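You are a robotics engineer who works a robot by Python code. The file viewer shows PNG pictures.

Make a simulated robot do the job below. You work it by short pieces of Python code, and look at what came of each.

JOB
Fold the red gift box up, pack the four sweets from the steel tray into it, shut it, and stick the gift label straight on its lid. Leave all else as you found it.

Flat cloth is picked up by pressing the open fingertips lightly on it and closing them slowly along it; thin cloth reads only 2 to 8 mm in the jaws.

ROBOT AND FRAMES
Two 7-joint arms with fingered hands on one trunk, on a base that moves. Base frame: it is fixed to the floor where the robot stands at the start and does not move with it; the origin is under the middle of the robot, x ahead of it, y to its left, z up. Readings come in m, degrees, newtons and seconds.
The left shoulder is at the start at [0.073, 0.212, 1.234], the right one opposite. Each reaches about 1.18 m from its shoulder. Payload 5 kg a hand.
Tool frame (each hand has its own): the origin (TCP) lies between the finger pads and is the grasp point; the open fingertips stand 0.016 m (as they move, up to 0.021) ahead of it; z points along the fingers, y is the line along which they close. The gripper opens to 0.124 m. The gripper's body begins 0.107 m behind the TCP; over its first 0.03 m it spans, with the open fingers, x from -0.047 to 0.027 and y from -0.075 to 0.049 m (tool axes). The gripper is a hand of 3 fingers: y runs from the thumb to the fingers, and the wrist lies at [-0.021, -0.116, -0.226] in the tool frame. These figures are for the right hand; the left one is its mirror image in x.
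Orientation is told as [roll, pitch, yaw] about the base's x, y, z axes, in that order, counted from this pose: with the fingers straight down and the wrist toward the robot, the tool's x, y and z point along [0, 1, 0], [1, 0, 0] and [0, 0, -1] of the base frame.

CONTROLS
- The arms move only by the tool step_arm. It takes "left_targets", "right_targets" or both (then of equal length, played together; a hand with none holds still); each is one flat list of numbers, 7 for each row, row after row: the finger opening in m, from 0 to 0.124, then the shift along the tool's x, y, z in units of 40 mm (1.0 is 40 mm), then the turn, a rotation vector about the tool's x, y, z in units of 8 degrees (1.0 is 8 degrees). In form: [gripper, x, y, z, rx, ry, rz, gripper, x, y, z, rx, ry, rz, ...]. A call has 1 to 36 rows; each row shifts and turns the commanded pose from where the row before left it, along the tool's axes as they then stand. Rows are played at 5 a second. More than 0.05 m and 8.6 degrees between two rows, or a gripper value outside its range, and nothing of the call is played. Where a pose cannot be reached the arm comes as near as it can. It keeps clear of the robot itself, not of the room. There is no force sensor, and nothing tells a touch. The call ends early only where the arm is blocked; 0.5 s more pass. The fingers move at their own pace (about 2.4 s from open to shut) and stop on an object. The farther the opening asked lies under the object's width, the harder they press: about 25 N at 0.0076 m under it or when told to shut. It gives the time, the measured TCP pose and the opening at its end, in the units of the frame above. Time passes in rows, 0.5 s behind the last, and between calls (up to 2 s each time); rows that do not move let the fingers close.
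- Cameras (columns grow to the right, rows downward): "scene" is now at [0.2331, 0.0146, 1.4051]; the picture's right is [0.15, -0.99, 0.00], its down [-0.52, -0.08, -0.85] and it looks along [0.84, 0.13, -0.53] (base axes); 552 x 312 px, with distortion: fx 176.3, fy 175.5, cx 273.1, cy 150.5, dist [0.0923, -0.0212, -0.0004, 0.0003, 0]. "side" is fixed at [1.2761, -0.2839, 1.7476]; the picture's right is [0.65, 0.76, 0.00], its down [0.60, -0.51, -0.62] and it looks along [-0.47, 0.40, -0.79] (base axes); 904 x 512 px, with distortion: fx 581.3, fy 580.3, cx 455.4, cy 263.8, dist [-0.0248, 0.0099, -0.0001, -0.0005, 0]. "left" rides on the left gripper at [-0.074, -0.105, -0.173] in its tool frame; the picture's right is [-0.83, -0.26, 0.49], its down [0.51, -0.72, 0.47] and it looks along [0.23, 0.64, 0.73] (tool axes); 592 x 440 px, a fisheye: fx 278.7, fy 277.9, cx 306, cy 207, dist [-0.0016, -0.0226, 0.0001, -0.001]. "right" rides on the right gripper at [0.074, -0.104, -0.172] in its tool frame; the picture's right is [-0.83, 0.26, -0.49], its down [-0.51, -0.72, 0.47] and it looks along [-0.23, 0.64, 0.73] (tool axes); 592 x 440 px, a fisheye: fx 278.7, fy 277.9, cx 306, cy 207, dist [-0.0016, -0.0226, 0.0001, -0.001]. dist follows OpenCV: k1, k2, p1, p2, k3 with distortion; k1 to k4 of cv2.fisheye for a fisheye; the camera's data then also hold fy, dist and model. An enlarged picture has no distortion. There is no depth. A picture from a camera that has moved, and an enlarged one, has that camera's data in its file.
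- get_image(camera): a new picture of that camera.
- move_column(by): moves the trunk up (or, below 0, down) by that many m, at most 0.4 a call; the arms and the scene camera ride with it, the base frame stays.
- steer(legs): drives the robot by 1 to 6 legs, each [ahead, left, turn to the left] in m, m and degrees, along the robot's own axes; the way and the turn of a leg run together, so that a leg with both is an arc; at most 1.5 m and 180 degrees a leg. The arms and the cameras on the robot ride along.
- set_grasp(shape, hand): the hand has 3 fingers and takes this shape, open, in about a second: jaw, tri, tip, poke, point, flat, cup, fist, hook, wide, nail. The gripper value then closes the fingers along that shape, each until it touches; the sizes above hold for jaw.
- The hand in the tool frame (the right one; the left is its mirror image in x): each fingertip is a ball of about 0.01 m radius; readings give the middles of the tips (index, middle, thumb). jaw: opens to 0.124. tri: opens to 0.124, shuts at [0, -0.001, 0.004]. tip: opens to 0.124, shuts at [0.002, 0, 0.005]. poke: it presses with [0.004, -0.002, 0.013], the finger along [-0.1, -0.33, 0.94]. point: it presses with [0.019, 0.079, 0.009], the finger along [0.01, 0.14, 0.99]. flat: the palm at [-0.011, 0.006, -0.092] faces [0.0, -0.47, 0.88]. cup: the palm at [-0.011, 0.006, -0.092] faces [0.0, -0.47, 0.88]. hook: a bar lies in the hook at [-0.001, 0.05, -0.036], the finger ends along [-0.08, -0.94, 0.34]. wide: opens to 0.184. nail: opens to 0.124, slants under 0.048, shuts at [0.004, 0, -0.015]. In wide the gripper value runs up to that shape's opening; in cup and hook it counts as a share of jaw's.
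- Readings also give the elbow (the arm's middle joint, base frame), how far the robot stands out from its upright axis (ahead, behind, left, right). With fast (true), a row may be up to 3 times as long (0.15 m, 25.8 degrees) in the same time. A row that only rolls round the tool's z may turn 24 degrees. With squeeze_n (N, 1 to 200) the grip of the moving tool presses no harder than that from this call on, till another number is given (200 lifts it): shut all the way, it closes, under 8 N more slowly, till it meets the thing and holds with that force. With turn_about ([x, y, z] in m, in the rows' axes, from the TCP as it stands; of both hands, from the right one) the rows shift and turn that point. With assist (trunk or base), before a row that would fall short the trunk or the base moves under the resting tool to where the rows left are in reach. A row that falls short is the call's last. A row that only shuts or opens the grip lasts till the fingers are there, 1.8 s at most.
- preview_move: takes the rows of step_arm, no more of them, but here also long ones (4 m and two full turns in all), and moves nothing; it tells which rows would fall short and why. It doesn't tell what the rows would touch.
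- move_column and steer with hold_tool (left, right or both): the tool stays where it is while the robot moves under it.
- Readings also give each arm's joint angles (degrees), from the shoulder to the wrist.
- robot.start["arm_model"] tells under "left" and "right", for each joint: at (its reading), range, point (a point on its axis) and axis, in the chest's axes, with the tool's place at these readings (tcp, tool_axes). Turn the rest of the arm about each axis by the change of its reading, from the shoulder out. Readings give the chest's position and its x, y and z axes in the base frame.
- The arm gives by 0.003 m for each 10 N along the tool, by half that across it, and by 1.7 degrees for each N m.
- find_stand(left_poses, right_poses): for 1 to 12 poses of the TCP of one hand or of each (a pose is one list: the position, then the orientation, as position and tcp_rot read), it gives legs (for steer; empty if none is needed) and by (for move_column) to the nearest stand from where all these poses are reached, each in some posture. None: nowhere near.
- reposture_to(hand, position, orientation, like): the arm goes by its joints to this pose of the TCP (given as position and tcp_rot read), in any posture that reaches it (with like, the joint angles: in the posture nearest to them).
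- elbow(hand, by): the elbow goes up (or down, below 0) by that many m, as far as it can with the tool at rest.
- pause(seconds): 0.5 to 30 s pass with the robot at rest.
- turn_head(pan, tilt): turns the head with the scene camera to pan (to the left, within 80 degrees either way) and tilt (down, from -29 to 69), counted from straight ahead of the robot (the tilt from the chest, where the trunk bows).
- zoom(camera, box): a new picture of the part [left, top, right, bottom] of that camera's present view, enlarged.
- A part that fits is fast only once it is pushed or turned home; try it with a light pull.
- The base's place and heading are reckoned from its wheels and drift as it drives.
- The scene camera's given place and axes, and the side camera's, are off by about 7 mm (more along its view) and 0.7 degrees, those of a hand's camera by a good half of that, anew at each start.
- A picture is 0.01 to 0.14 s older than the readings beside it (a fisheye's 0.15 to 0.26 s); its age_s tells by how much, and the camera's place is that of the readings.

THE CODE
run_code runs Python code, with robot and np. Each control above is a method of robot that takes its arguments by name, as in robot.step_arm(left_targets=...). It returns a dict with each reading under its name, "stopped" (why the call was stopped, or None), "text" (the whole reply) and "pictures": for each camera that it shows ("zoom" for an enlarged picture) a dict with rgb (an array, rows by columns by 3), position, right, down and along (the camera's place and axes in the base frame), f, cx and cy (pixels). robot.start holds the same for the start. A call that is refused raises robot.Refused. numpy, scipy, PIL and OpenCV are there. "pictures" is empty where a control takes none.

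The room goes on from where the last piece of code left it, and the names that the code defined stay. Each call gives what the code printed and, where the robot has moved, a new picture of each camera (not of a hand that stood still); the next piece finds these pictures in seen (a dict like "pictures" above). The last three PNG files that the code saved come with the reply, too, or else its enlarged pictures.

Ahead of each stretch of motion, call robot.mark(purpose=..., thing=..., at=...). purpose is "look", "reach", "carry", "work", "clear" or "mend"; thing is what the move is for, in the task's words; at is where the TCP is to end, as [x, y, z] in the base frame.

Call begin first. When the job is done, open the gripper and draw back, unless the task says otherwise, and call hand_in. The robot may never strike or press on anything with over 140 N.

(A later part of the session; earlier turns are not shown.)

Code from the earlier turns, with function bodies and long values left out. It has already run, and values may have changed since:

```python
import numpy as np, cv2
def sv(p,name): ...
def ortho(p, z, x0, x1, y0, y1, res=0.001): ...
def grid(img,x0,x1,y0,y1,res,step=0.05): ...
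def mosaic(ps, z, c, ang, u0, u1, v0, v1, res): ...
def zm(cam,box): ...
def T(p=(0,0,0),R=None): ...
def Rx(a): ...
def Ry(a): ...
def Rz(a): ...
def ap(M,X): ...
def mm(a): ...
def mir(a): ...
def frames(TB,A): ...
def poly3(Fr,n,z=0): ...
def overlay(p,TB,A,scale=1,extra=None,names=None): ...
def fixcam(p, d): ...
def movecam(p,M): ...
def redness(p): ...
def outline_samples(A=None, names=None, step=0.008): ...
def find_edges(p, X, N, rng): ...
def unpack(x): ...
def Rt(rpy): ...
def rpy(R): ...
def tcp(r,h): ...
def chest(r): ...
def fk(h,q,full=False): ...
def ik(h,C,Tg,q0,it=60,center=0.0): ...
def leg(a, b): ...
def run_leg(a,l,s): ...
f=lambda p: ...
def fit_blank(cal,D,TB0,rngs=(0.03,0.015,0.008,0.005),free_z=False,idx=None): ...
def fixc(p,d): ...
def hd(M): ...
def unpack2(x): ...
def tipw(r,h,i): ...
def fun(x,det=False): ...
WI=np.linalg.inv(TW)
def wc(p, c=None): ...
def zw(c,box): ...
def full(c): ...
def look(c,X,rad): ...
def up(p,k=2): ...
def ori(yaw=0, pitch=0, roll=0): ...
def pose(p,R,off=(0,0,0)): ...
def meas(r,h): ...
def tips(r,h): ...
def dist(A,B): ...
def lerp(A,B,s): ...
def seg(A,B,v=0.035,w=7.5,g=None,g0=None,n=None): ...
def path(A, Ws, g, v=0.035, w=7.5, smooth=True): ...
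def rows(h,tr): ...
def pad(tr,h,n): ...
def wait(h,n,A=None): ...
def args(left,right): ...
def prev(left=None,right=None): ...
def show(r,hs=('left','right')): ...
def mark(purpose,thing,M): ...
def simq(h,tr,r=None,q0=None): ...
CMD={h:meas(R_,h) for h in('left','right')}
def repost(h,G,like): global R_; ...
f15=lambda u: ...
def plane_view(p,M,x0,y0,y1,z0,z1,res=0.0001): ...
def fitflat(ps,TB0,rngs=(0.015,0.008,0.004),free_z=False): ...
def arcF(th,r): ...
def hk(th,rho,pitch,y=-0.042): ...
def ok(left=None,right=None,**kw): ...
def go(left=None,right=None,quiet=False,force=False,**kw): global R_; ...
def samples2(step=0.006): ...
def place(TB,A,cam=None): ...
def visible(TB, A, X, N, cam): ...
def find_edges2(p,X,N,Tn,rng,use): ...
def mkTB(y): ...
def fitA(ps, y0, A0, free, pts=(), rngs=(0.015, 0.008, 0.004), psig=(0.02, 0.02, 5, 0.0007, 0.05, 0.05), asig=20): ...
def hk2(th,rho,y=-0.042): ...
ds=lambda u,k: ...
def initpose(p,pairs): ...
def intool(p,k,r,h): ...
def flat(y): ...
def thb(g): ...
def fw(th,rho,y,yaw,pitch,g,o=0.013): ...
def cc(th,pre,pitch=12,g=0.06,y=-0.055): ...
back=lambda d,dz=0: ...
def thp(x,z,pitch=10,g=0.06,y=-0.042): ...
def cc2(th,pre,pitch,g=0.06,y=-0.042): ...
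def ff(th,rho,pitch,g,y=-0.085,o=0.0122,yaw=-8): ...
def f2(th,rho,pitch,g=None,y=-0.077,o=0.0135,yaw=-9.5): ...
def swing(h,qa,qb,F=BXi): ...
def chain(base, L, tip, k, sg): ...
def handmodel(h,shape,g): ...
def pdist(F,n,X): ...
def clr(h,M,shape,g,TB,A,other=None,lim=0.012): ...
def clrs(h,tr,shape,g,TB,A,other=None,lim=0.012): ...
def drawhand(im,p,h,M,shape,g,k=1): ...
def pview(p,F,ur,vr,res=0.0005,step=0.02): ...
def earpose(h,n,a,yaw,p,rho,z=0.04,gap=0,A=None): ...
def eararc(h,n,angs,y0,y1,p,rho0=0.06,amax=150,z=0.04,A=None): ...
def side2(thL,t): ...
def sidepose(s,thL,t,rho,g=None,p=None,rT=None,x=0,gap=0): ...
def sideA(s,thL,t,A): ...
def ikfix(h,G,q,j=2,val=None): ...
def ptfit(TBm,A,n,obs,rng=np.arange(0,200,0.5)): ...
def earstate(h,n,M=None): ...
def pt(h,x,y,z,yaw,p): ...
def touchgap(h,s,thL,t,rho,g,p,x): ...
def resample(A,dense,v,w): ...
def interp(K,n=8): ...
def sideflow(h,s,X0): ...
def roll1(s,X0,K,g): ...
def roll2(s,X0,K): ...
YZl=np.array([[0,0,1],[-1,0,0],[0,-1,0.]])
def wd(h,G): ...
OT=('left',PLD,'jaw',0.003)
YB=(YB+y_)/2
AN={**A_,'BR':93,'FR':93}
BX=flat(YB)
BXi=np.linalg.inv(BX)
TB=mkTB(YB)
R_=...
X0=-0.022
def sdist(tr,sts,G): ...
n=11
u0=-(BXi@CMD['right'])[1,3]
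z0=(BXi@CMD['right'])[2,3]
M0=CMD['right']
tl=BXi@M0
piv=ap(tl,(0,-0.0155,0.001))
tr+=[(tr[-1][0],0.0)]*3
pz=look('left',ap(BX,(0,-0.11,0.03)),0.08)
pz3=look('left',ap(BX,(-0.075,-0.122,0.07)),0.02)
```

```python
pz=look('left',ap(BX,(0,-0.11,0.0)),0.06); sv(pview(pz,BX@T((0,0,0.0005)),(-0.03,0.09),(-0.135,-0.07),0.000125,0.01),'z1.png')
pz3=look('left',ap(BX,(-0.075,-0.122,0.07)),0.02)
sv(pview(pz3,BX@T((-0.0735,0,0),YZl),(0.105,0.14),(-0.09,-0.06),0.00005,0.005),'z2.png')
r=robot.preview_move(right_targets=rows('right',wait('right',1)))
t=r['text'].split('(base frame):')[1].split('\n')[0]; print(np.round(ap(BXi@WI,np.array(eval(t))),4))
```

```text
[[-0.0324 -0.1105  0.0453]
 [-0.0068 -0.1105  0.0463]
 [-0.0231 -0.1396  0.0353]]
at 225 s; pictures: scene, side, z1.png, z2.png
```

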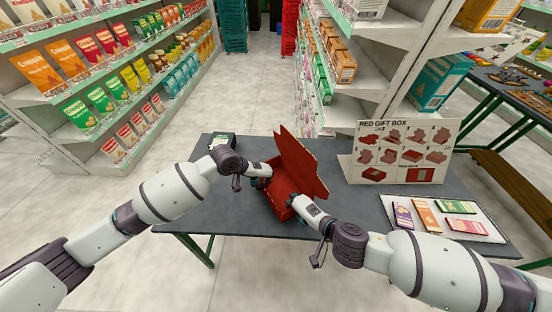

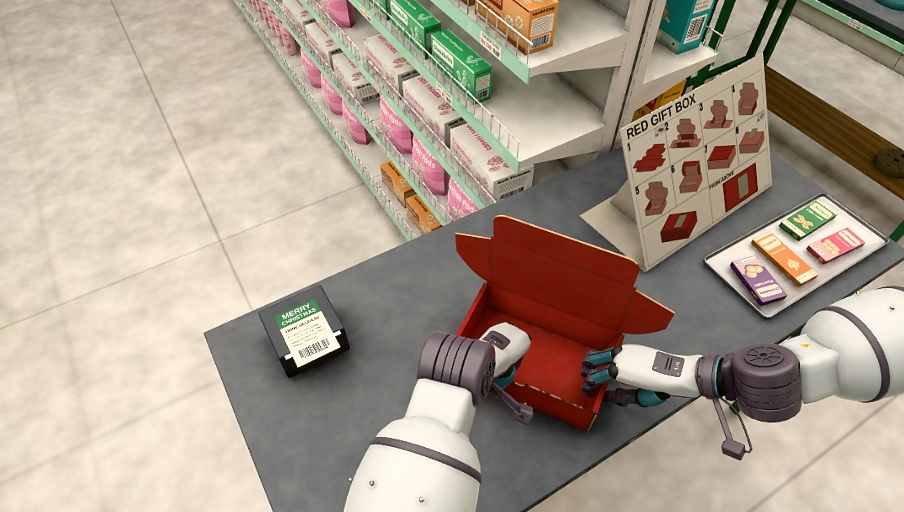

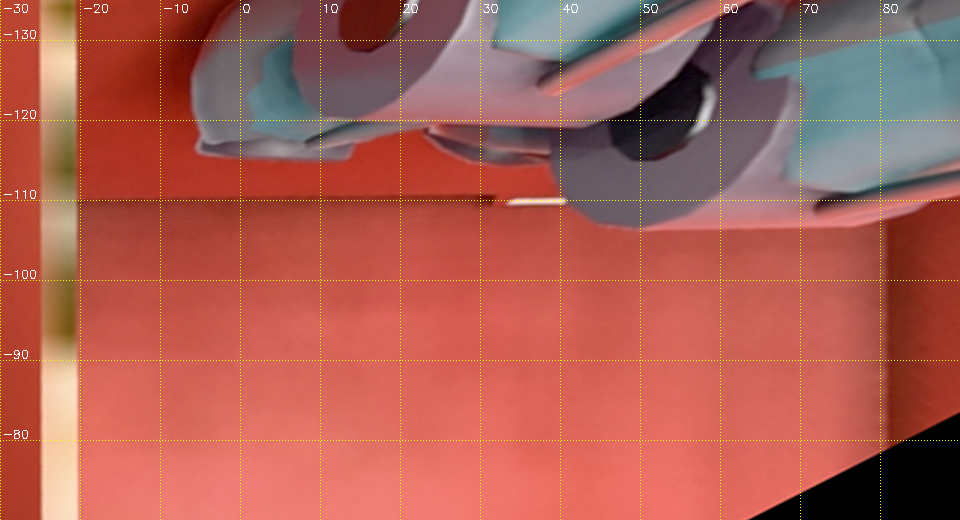

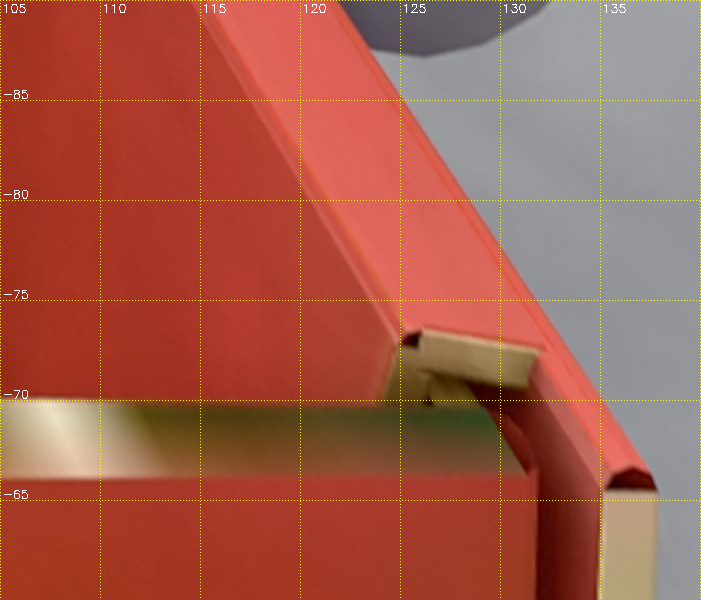

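```python
M0=CMD['right']; tl=BXi@M0; piv=ap(tl,(0,-0.014,0.0025))
tr=[(BX@T(piv+[0,-0.0002*a,0])@T(R=Rx(a))@T(-piv)@tl,0.0) for a in (1,2,3,4)]
tr+=[(tr[-1][0],0.0)]*4
if ok(right=tr): r=go(right=tr,squeeze_n=70)
print(np.round(ap(BXi,tips(R_,'right')),4))
pz=look('left',ap(BX,(0,-0.11,0.0)),0.06); sv(pview(pz,BX@T((0,0,0.0005)),(-0.03,0.09),(-0.135,-0.07),0.000125,0.01),'z1.png')
pz3=look('left',ap(BX,(-0.075,-0.122,0.07)),0.02)
sv(pview(pz3,BX@T((-0.0735,0,0),YZl),(0.105,0.14),(-0.09,-0.06),0.00005,0.005),'z2.png')
```

```text
right tcp [-0.2176 -0.086   0.0416] err mm [ 1.7  0.2 -2.3] rot err [-0.5  0.4 -0.3] w 0.0174 q [25.3, 59.6, -69.5, 131.6, -27.3, -41.8, 75.5] elbow [-0.54 -0.61  0.3 ]
    tips(tool) [[0.0103, 0.017, 0.0053], [-0.0145, 0.0197, 0.0036], [0.0005, -0.013, 0.0007]] W [[-0.2077, -0.0682, 0.0446], [-0.1937, -0.0888, 0.0474], [-0.2275, -0.0913, 0.035]]
[[-0.0316 -0.1105  0.0446]
 [-0.0068 -0.109   0.0474]
 [-0.0219 -0.1394  0.035 ]]
at 227 s; pictures: scene, right, side, z1.png, z2.png
```

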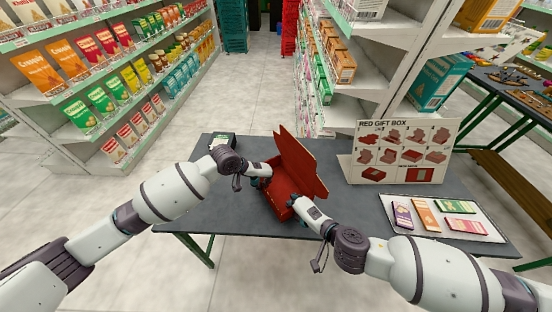

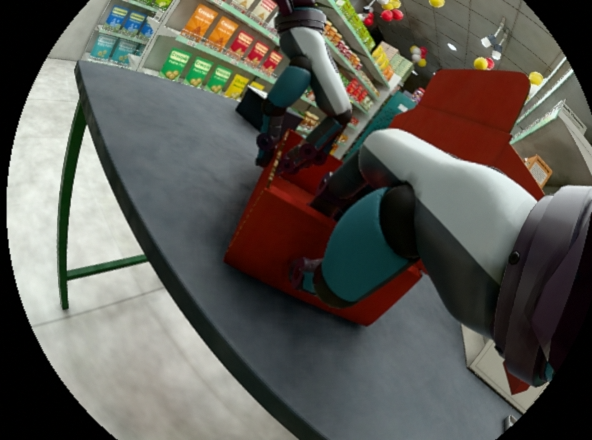

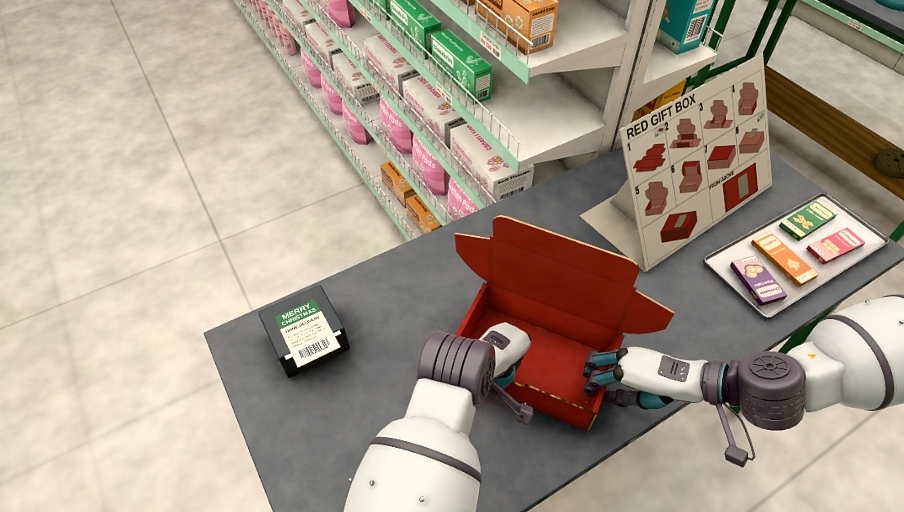

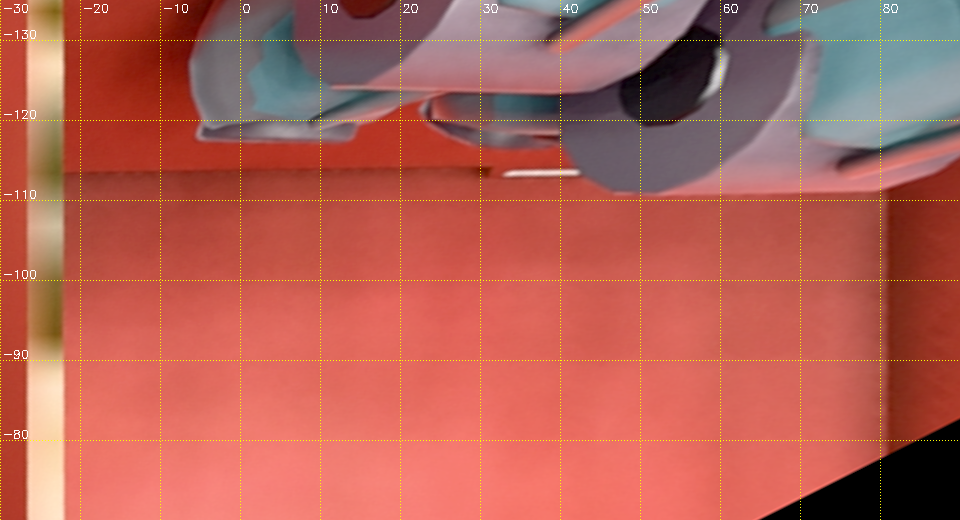

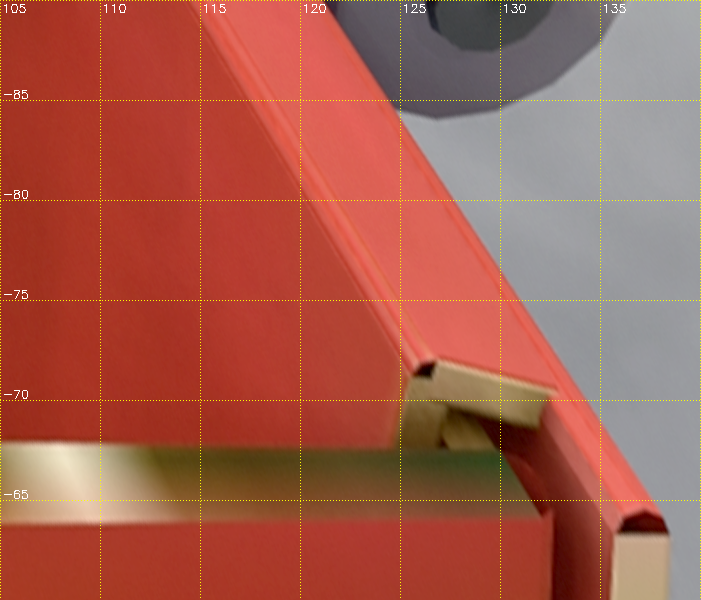

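```python
M0=CMD['right']
M1=BX@pose((X0+0.004,-0.1235,0.024),ori(90,-6))
tr=[(M0,0.034)]*2+seg(M0,M1,v=0.006,w=6,g=0.034)
clrs('right',tr[-3:],'jaw',0.034,BX@T((0,-0.003,0)),sideA('R',89,172,AN),OT,0.006)
if ok(right=tr): r=go(right=tr,squeeze_n=45)
pz=look('left',ap(BX,(0,-0.11,0.03)),0.08); sv(up(pz,1.5),'z1.png'); print(np.round(ap(BXi,tips(R_,'right')),4))
```

```text
right tcp [-0.212  -0.0894  0.0232] err mm [-0.1 -2.9 -0.8] rot err [-0.1 -0.1 -0. ] w 0.0345 q [49.1, 52.4, -78.2, 128.2, 26.2, -64.8, 50.6] elbow [-0.42 -0.57  0.31]
    tips(tool) [[0.0082, 0.0259, 0.0053], [-0.0164, 0.0269, 0.0046], [-0.0009, -0.028, 0.0039]] W [[-0.1945, -0.0695, 0.0152], [-0.181, -0.0901, 0.0158], [-0.2359, -0.1045, 0.0222]]
[[-0.0238 -0.0999  0.0152]
 [ 0.0008 -0.0988  0.0158]
 [-0.0147 -0.1533  0.0222]]
at 230 s; pictures: scene, right, side, z1.png
```

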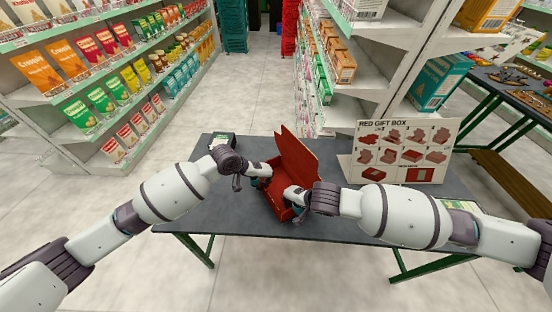

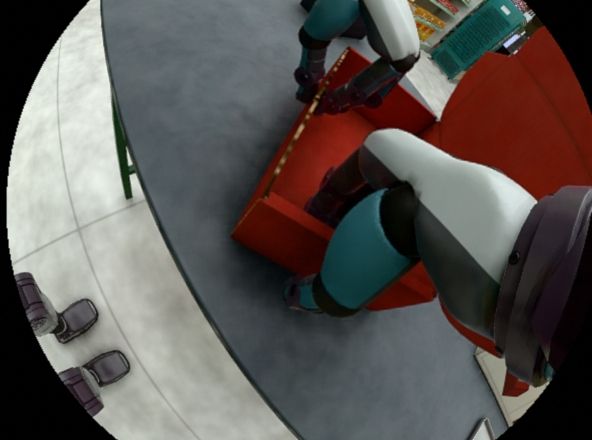

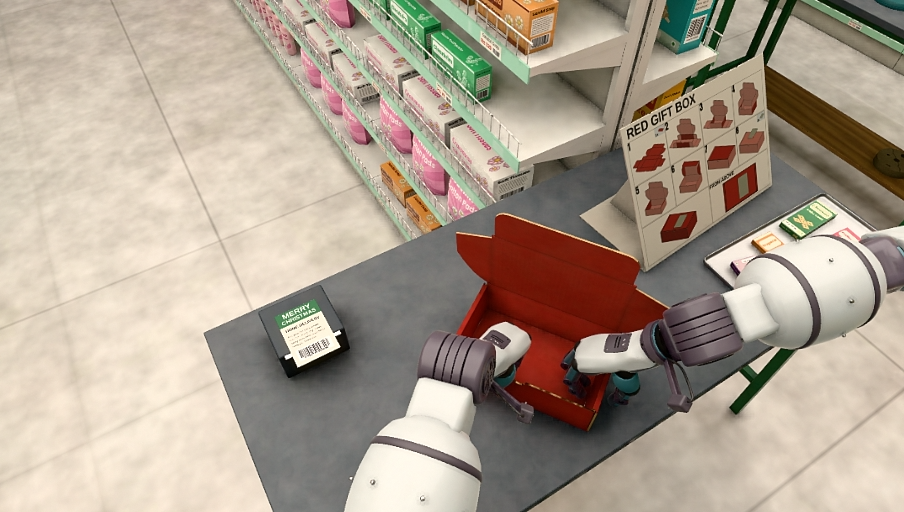

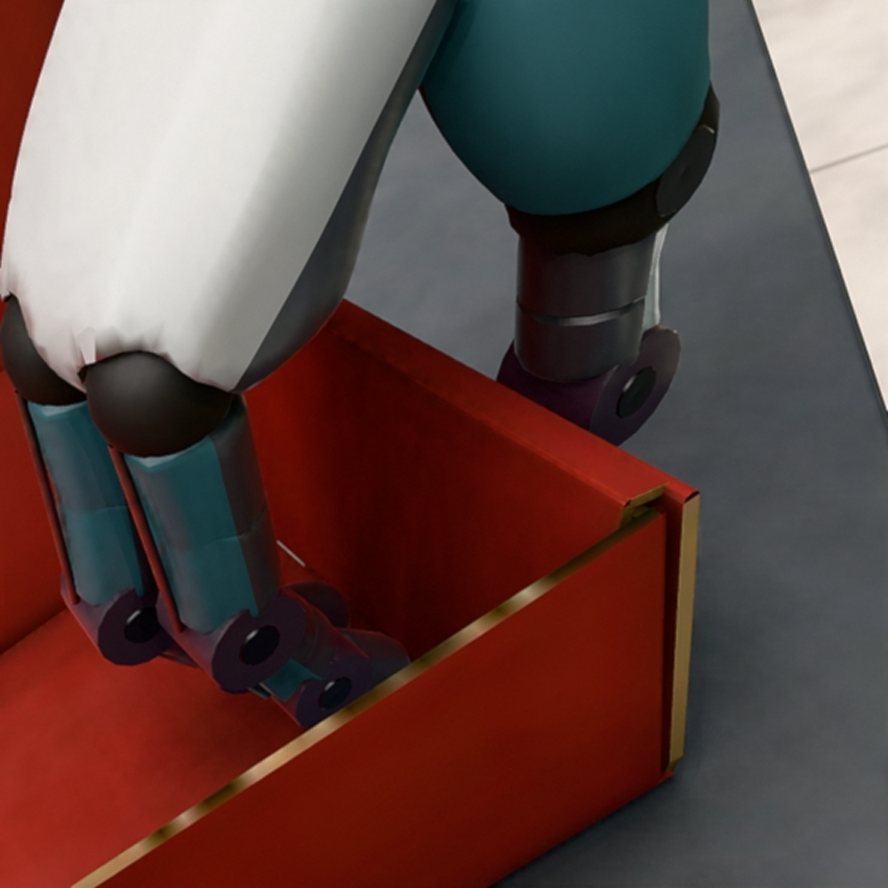

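```python
M2=BX@pose((X0+0.004,-0.1255,0.026),ori(90,-1))
tr=[(M1,0.0)]*3+seg(M1,M2,n=5,g=0.0)+[(M2,0.0)]*2
if ok(right=tr): r=go(right=tr,squeeze_n=45)
print(np.round(ap(BXi,tips(R_,'right')),4))
pz=look('left',ap(BX,(0,-0.11,0.03)),0.08); sv(overlay(pz,TB,sideA('R',90,180,AN),1.5,names=['base','Ri']),'z1.png')
pz3=look('left',ap(BX,(-0.075,-0.122,0.07)),0.02)
sv(pview(pz3,BX@T((-0.0735,0,0),YZl),(0.105,0.14),(-0.09,-0.06),0.00005,0.005),'z2.png')
```

```text
right tcp [-0.2141 -0.0886  0.0239] err mm [-0.5 -1.1 -2.1] rot err [-0.4  0.  -0.1] w 0.0122 q [46.3, 53.9, -77.7, 129.7, 19.7, -61.5, 53.0] elbow [-0.44 -0.58  0.31]
    tips(tool) [[0.0083, 0.0133, 0.0048], [-0.0147, 0.015, 0.0028], [-0.0004, -0.0102, 0.0018]] W [[-0.2069, -0.0748, 0.0187], [-0.1937, -0.0937, 0.0208], [-0.2227, -0.0942, 0.0223]]
[[-0.0255 -0.1132  0.0187]
 [-0.0025 -0.1115  0.0208]
 [-0.0169 -0.1367  0.0223]]
at 233 s; pictures: scene, right, side, z1.png, z2.png
```

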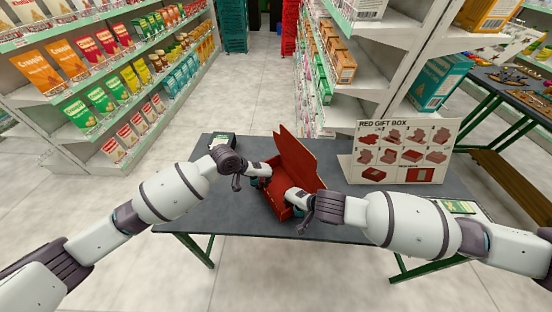

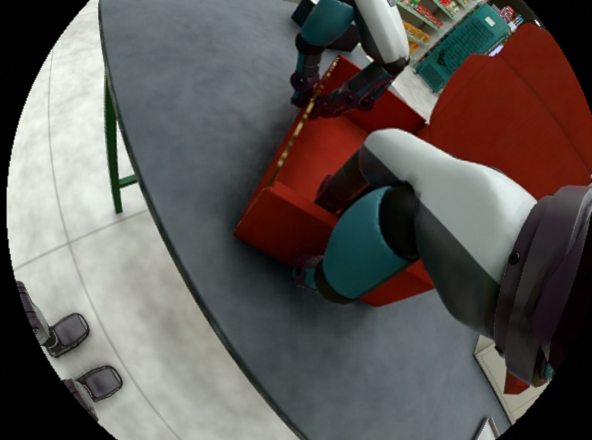

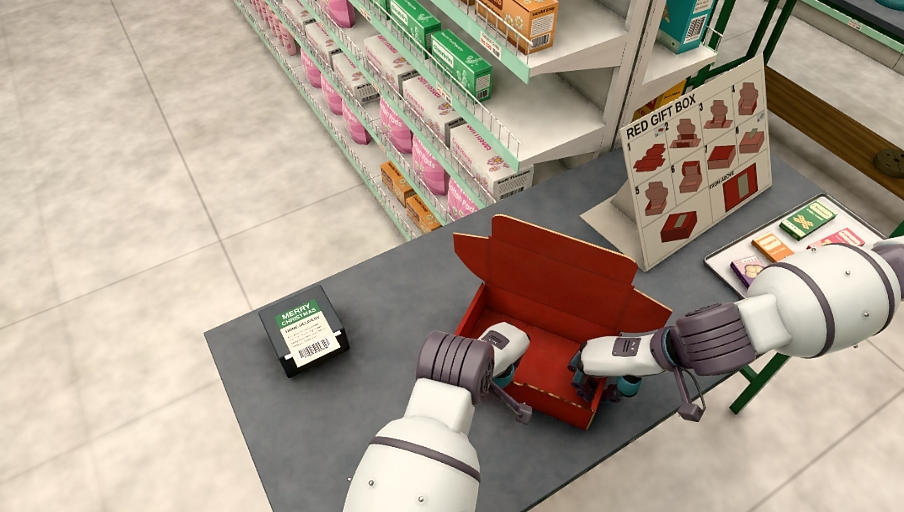

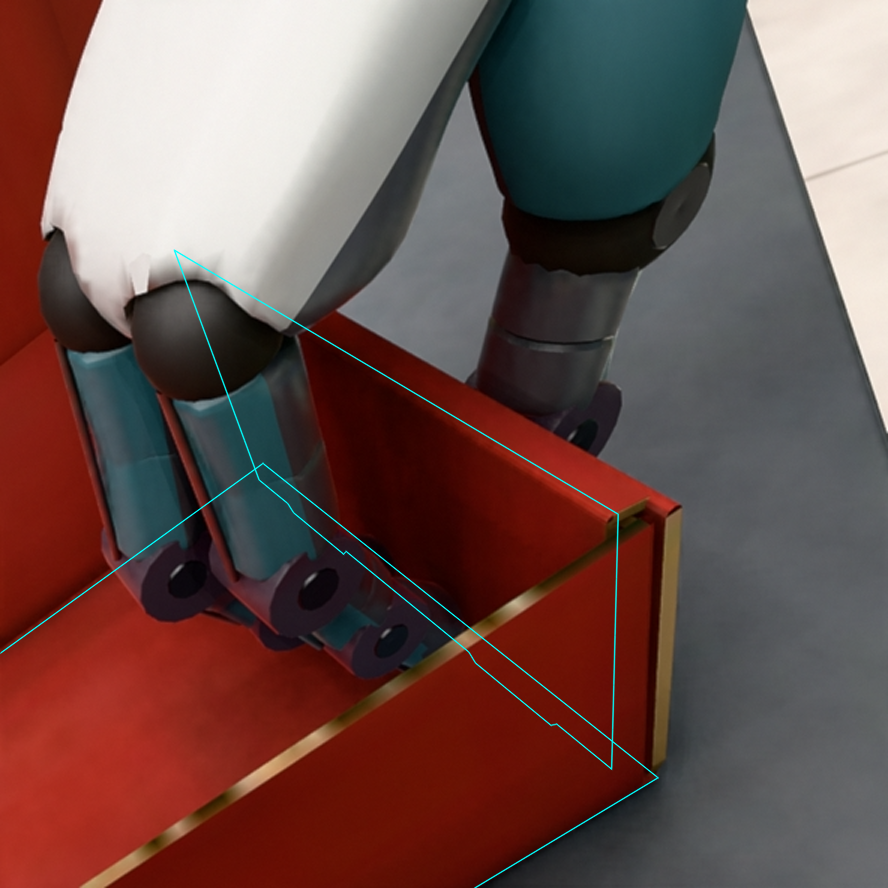

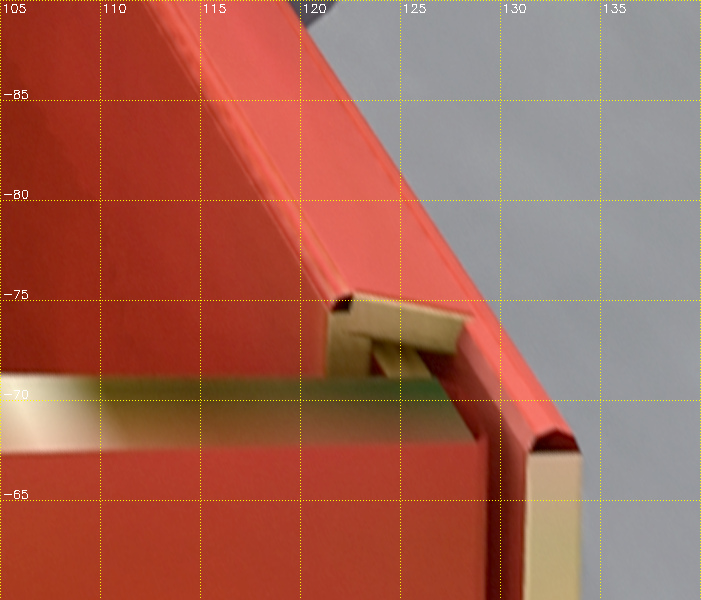

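```python
Mup=BX@pose((X0+0.004,-0.135,0.125),ori(90,8))
tr=[(M2,0.04)]*3+path(M2,[BX@pose((X0+0.004,-0.126,0.085),ori(90,0)),Mup],0.04,v=0.035)
if ok(right=tr): mark('clear','red gift box (right side wall)',Mup); r=go(right=tr)
AN={**AN,'R':90,'Rs':90,'Ri':90,'BR':90,'FR':90}
pr=full('right'); pl=full('left'); ps_=look('side',(-0.1,-0.04,0.05),0.3)
YB,AN=fitA([pl,pr,ps_],YB,AN,['F','B','lid','tuck'],rngs=(0.008,0.004)); BX=flat(YB); BXi=np.linalg.inv(BX); TB=mkTB(YB)
pz=look('left',ap(BX,(0.04,-0.121,0.0)),0.03); sv(up(pz,1.5),'z1.png')
pz2=look('right',ap(BX,(0.04,0.121,0.0)),0.04); sv(up(pz2,1.5),'z2.png')
pz3=look('side',ap(BX,(0.0,0.121,0.01)),0.06); sv(pz3,'z3.png')
```

```text
right tcp [-0.2205 -0.0942  0.1212] err mm [ 1.3 -1.9 -3.8] rot err [-0.1  0.  -0. ] w 0.0379 q [47.3, 60.3, -73.6, 140.6, 16.4, -61.3, 56.7] elbow [-0.46 -0.61  0.35]
    tips(tool) [[0.009, 0.0293, 0.0048], [-0.0161, 0.0309, 0.0049], [-0.0002, -0.0314, 0.0038]] W [[-0.1995, -0.0714, 0.1204], [-0.1854, -0.0922, 0.1206], [-0.2467, -0.11, 0.1131]]
pose [ -0.0946  -0.0389 -59.0701   0.0008   0.0073  -0.0114] n [171, 86, 170] med 0.46 {'F': (87.2, 0.7), 'B': (86.9, 0.8), 'lid': (8.2, 1.3), 'tuck': (2.5, 1.0)}
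at 236 s; pictures: scene, right, side, z1.png, z2.png, z3.png
```

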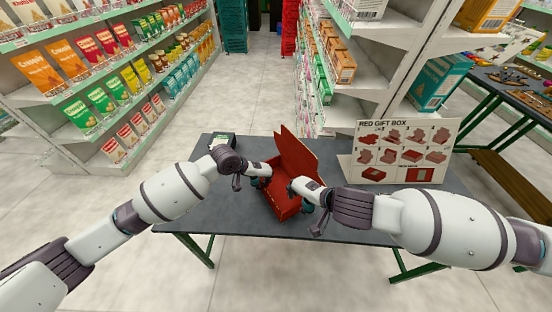

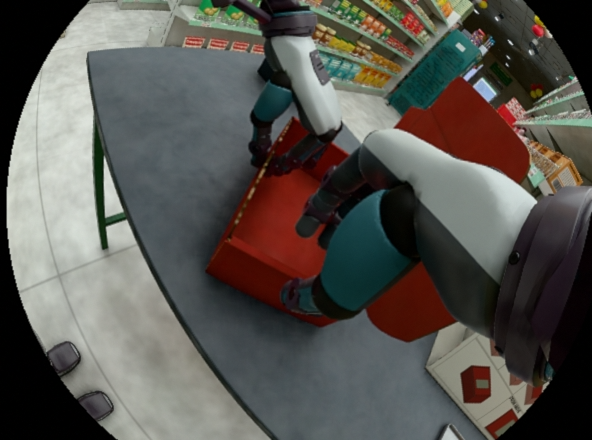

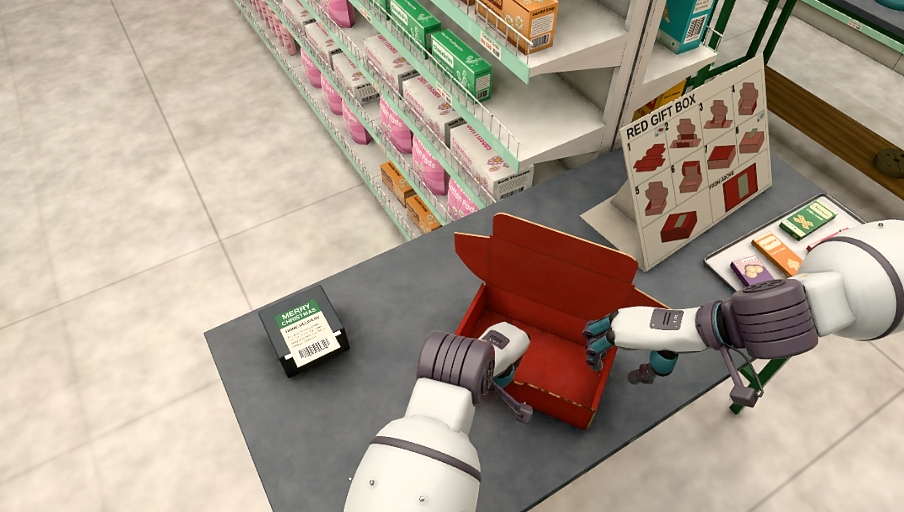

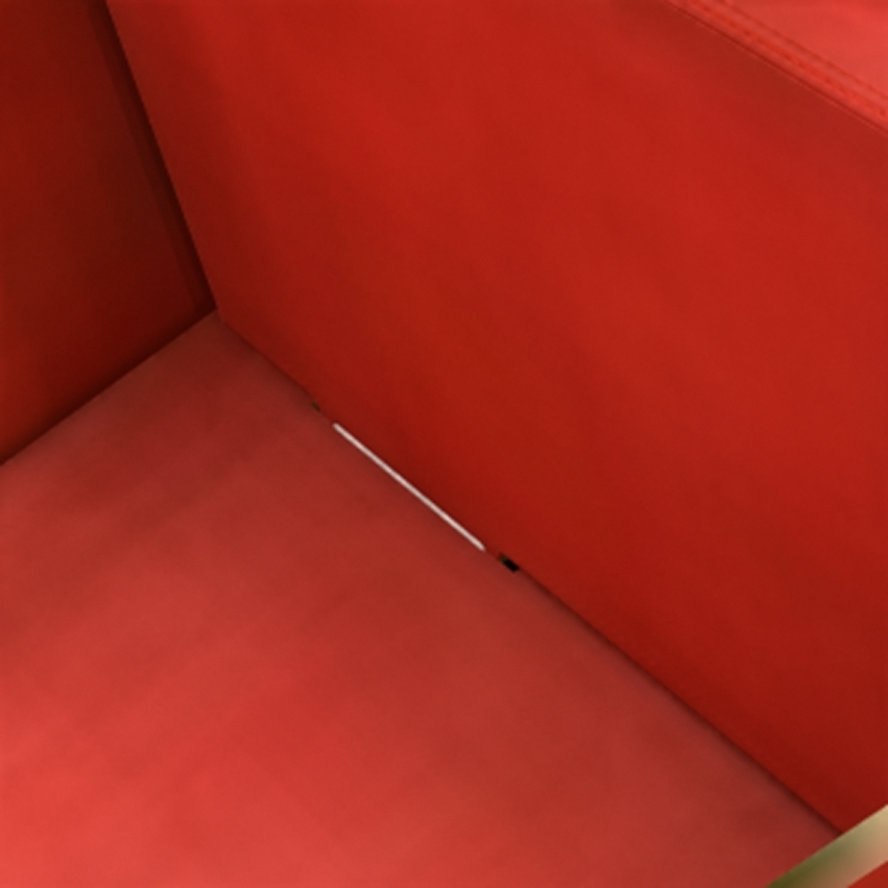

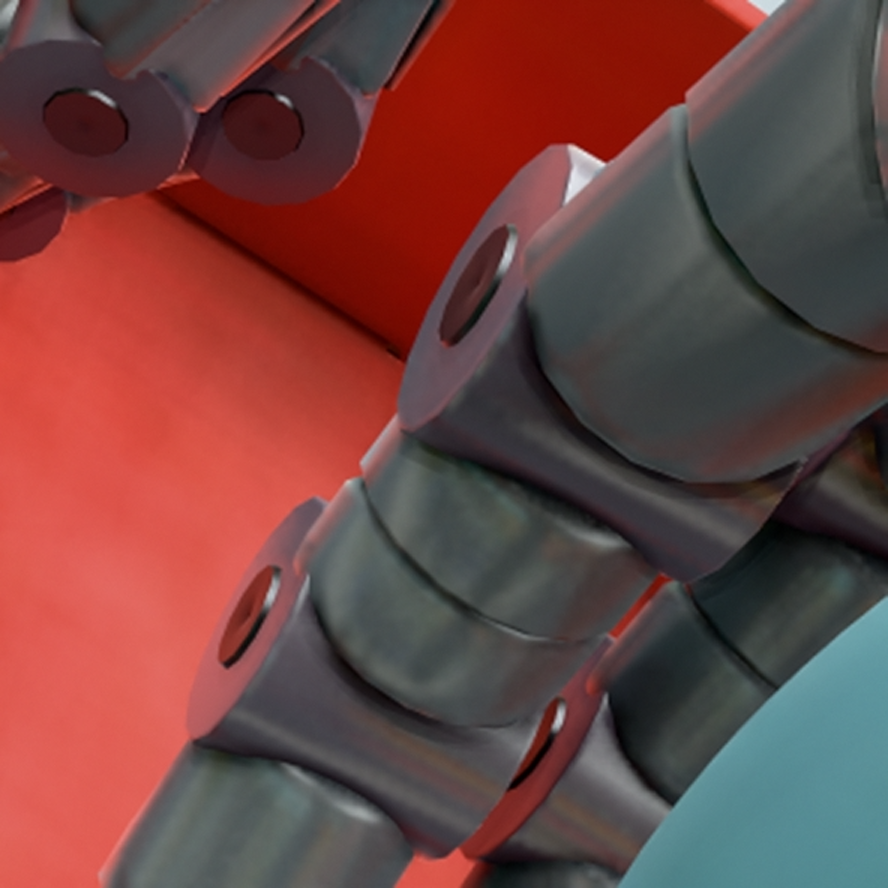

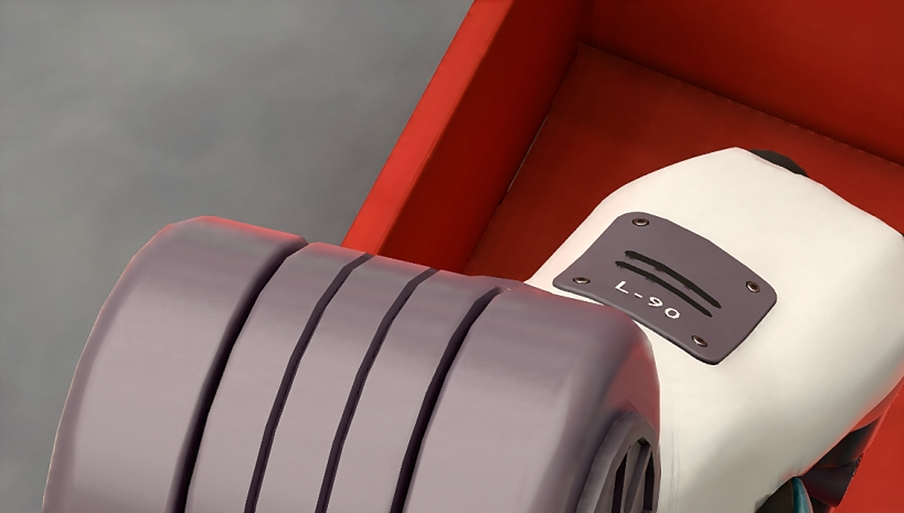

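```python
pz3=look('left',ap(BX,(-0.075,-0.122,0.07)),0.02)
sv(pview(pz3,BX@T((-0.0735,0,0),YZl),(0.105,0.14),(-0.09,-0.06),0.00005,0.005),'z1.png')
XZ=np.array([[1,0,0],[0,0,1],[0,-1,0.]])
pz=look('left',ap(BX,(0.035,-0.121,0.0)),0.018)
sv(pview(pz,BX@T((0,-0.1208,0),XZ),(0.015,0.06),(-0.012,0.01),0.00005,0.005),'z2.png')
pz=look('scene',ap(BX,(0.0,0.121,0.01)),0.06); sv(up(pz,2),'z3.png')
```

```text
at 236 s; pictures: z1.png, z2.png, z3.png
```

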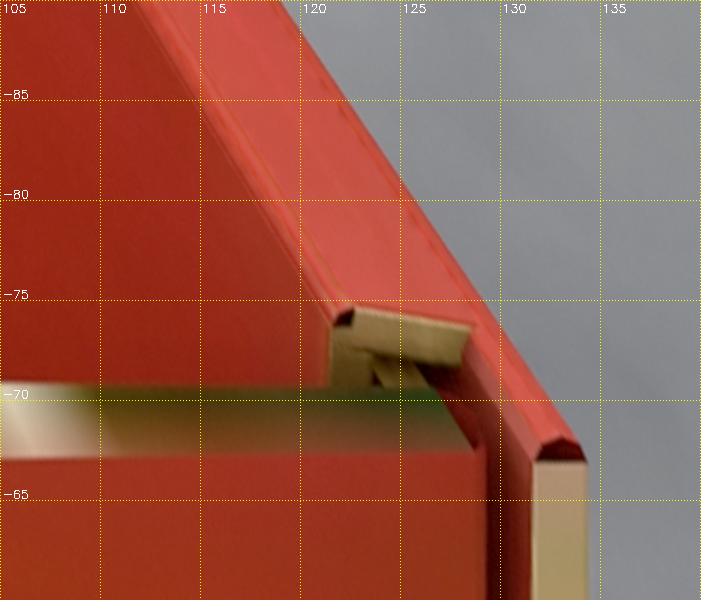

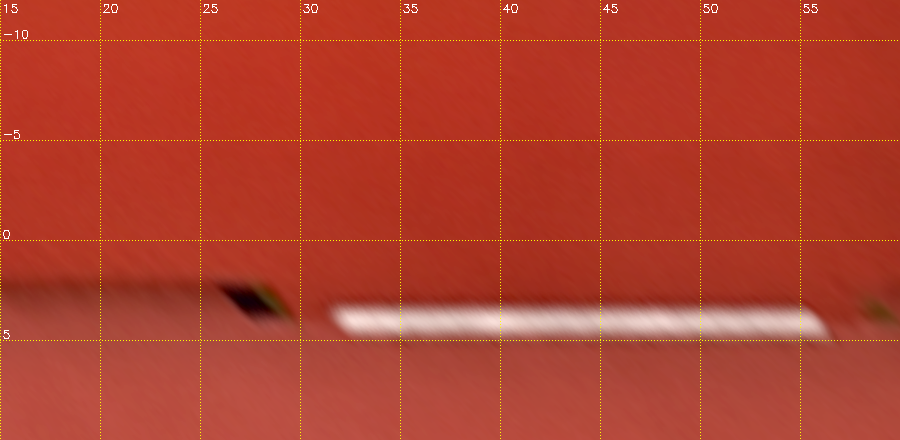

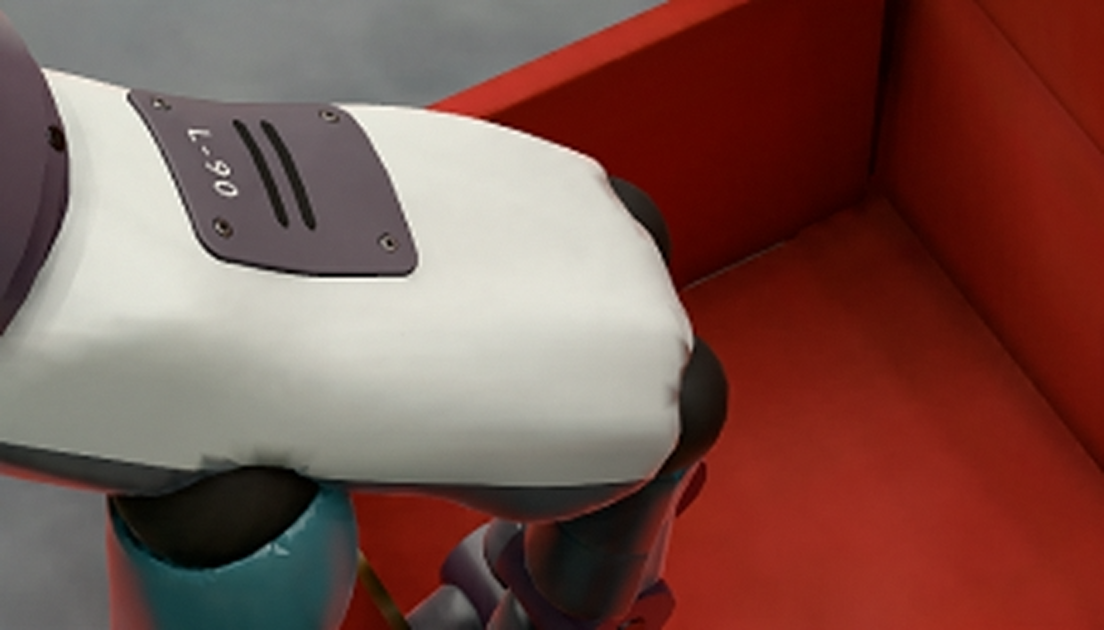

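```python
M3=BX@pose((-0.024,-0.1265,0.0245),ori(90,-4))
tr=path(CMD['right'],[BX@pose((-0.022,-0.127,0.085),ori(90,0)),M3],0.03,v=0.03)
tr+=[(M3,0.0)]*9
if ok(right=tr): mark('mend','red gift box (right tabs into their slots)',M3); r=go(right=tr,squeeze_n=65)
print(np.round(ap(BXi,tips(R_,'right')),4))
pz=look('left',ap(BX,(0.035,-0.121,0.0)),0.03); sv(up(pz,1.5),'z1.png')
pz3=look('left',ap(BX,(-0.075,-0.122,0.07)),0.02)
sv(pview(pz3,BX@T((-0.0735,0,0),YZl),(0.105,0.14),(-0.09,-0.06),0.00005,0.005),'z2.png')
```

```text
right tcp [-0.2118 -0.0846  0.0228] err mm [ 3.6 -1.2 -1.7] rot err [-0.1 -0.2 -0.2] w 0.001 q [47.8, 52.7, -77.8, 128.7, 23.4, -63.3, 51.3] elbow [-0.42 -0.57  0.31]
    tips(tool) [[0.0122, 0.009, 0.0061], [-0.0164, 0.0094, 0.0055], [0.0016, -0.014, 0.0042]] W [[-0.2107, -0.0697, 0.016], [-0.1957, -0.0941, 0.0167], [-0.2249, -0.0905, 0.0195]]
[[-0.0332 -0.1154  0.016 ]
 [-0.0046 -0.1151  0.0167]
 [-0.0227 -0.1383  0.0195]]
at 240 s; pictures: scene, right, side, z1.png, z2.png
```

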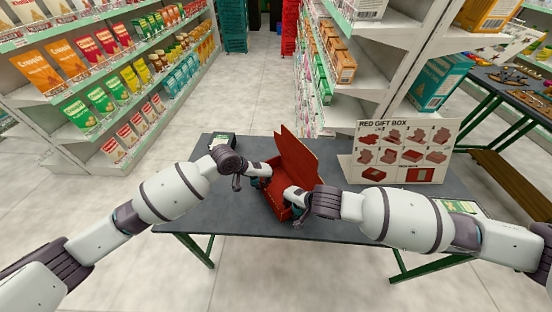

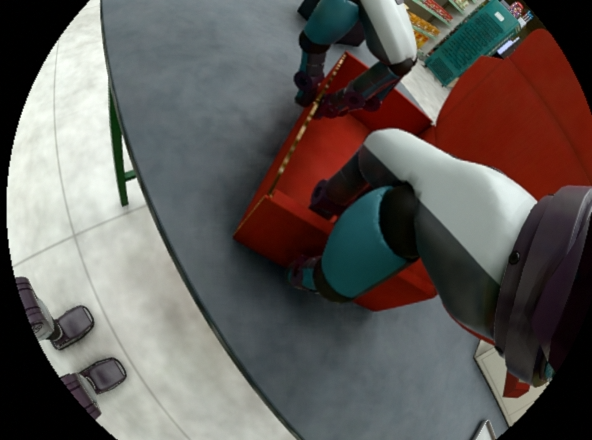

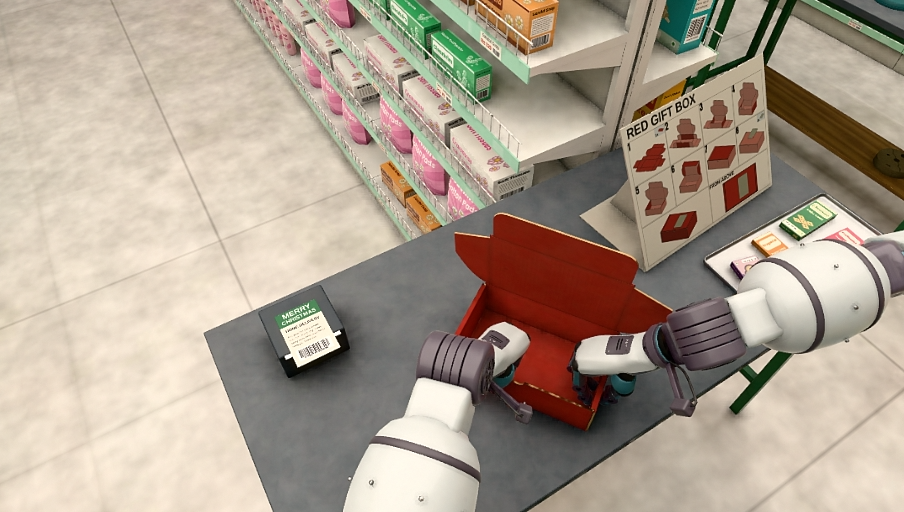

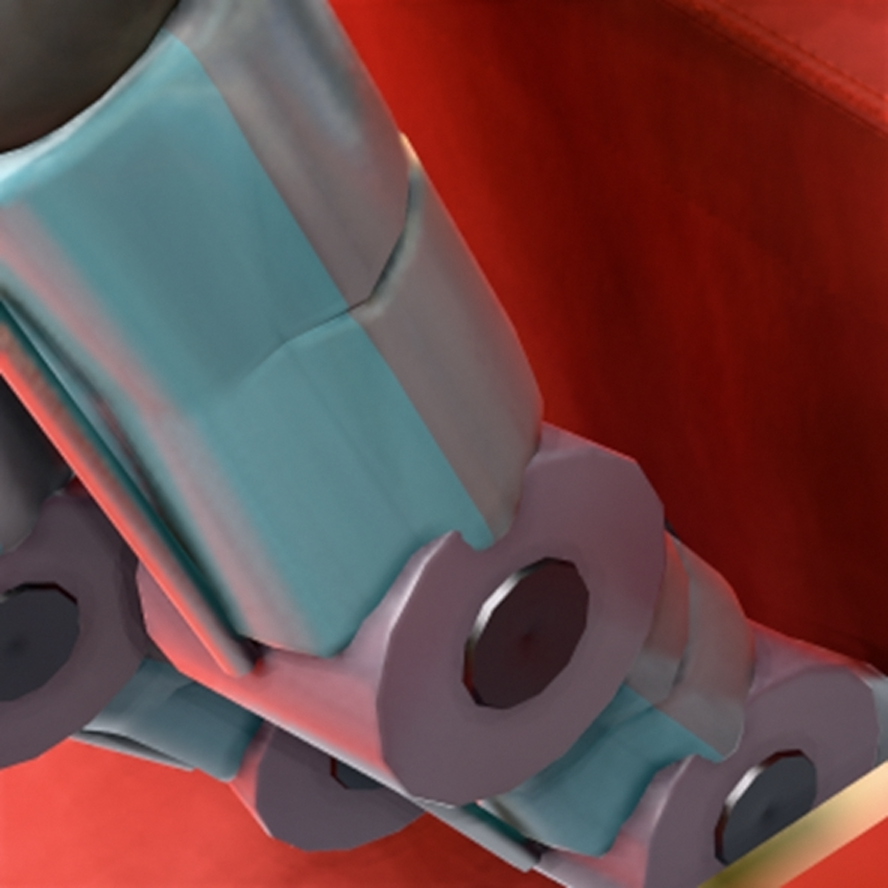

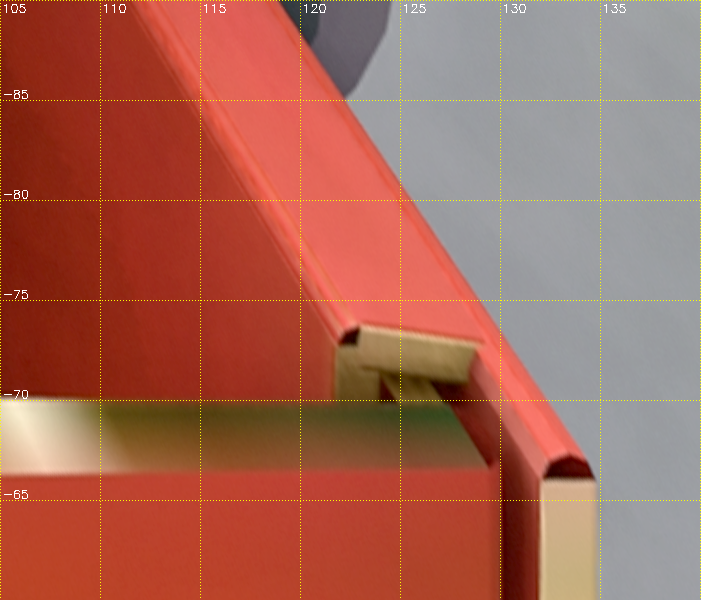

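```python
M0=CMD['right']; tl=BXi@M0; piv=ap(tl,(0,0.004,0.005))
tr=[(BX@T(piv)@T(R=Rx(-a))@T(-piv)@tl,0.0) for a in (3,6,8)]
M4=tr[-1][0]; M5=BX@pose((-0.024,-0.1265,0.045),ori(90,-4))
tr+=[(M4,0.05)]*3+seg(M4,M5,n=2,g=0.05)
if ok(right=tr): r=go(right=tr)
pz=look('left',ap(BX,(0.035,-0.121,0.0)),0.03); sv(up(pz,1.5),'z1.png')
pz3=look('left',ap(BX,(-0.075,-0.122,0.07)),0.02)
sv(pview(pz3,BX@T((-0.0735,0,0),YZl),(0.105,0.14),(-0.09,-0.06),0.00005,0.005),'z2.png')
pz=look('left',ap(BX,(0.035,-0.121,0.0)),0.018)
sv(pview(pz,BX@T((0,-0.1208,0),XZ),(0.015,0.06),(-0.012,0.01),0.00005,0.005),'z3.png')
```

```text
right tcp [-0.213  -0.0844  0.0425] err mm [ 2.5 -1.  -2.5] rot err [-0.1 -0.3  0.1] w 0.0502 q [48.7, 53.1, -76.7, 130.8, 25.2, -65.3, 51.0] elbow [-0.42 -0.57  0.31]
    tips(tool) [[0.009, 0.0345, 0.0052], [-0.0157, 0.0351, 0.0047], [-0.0004, -0.036, 0.0035]] W [[-0.1884, -0.0591, 0.035], [-0.1751, -0.08, 0.0355], [-0.2438, -0.1033, 0.0414]]
at 243 s; pictures: scene, right, side, z1.png, z2.png, z3.png
```

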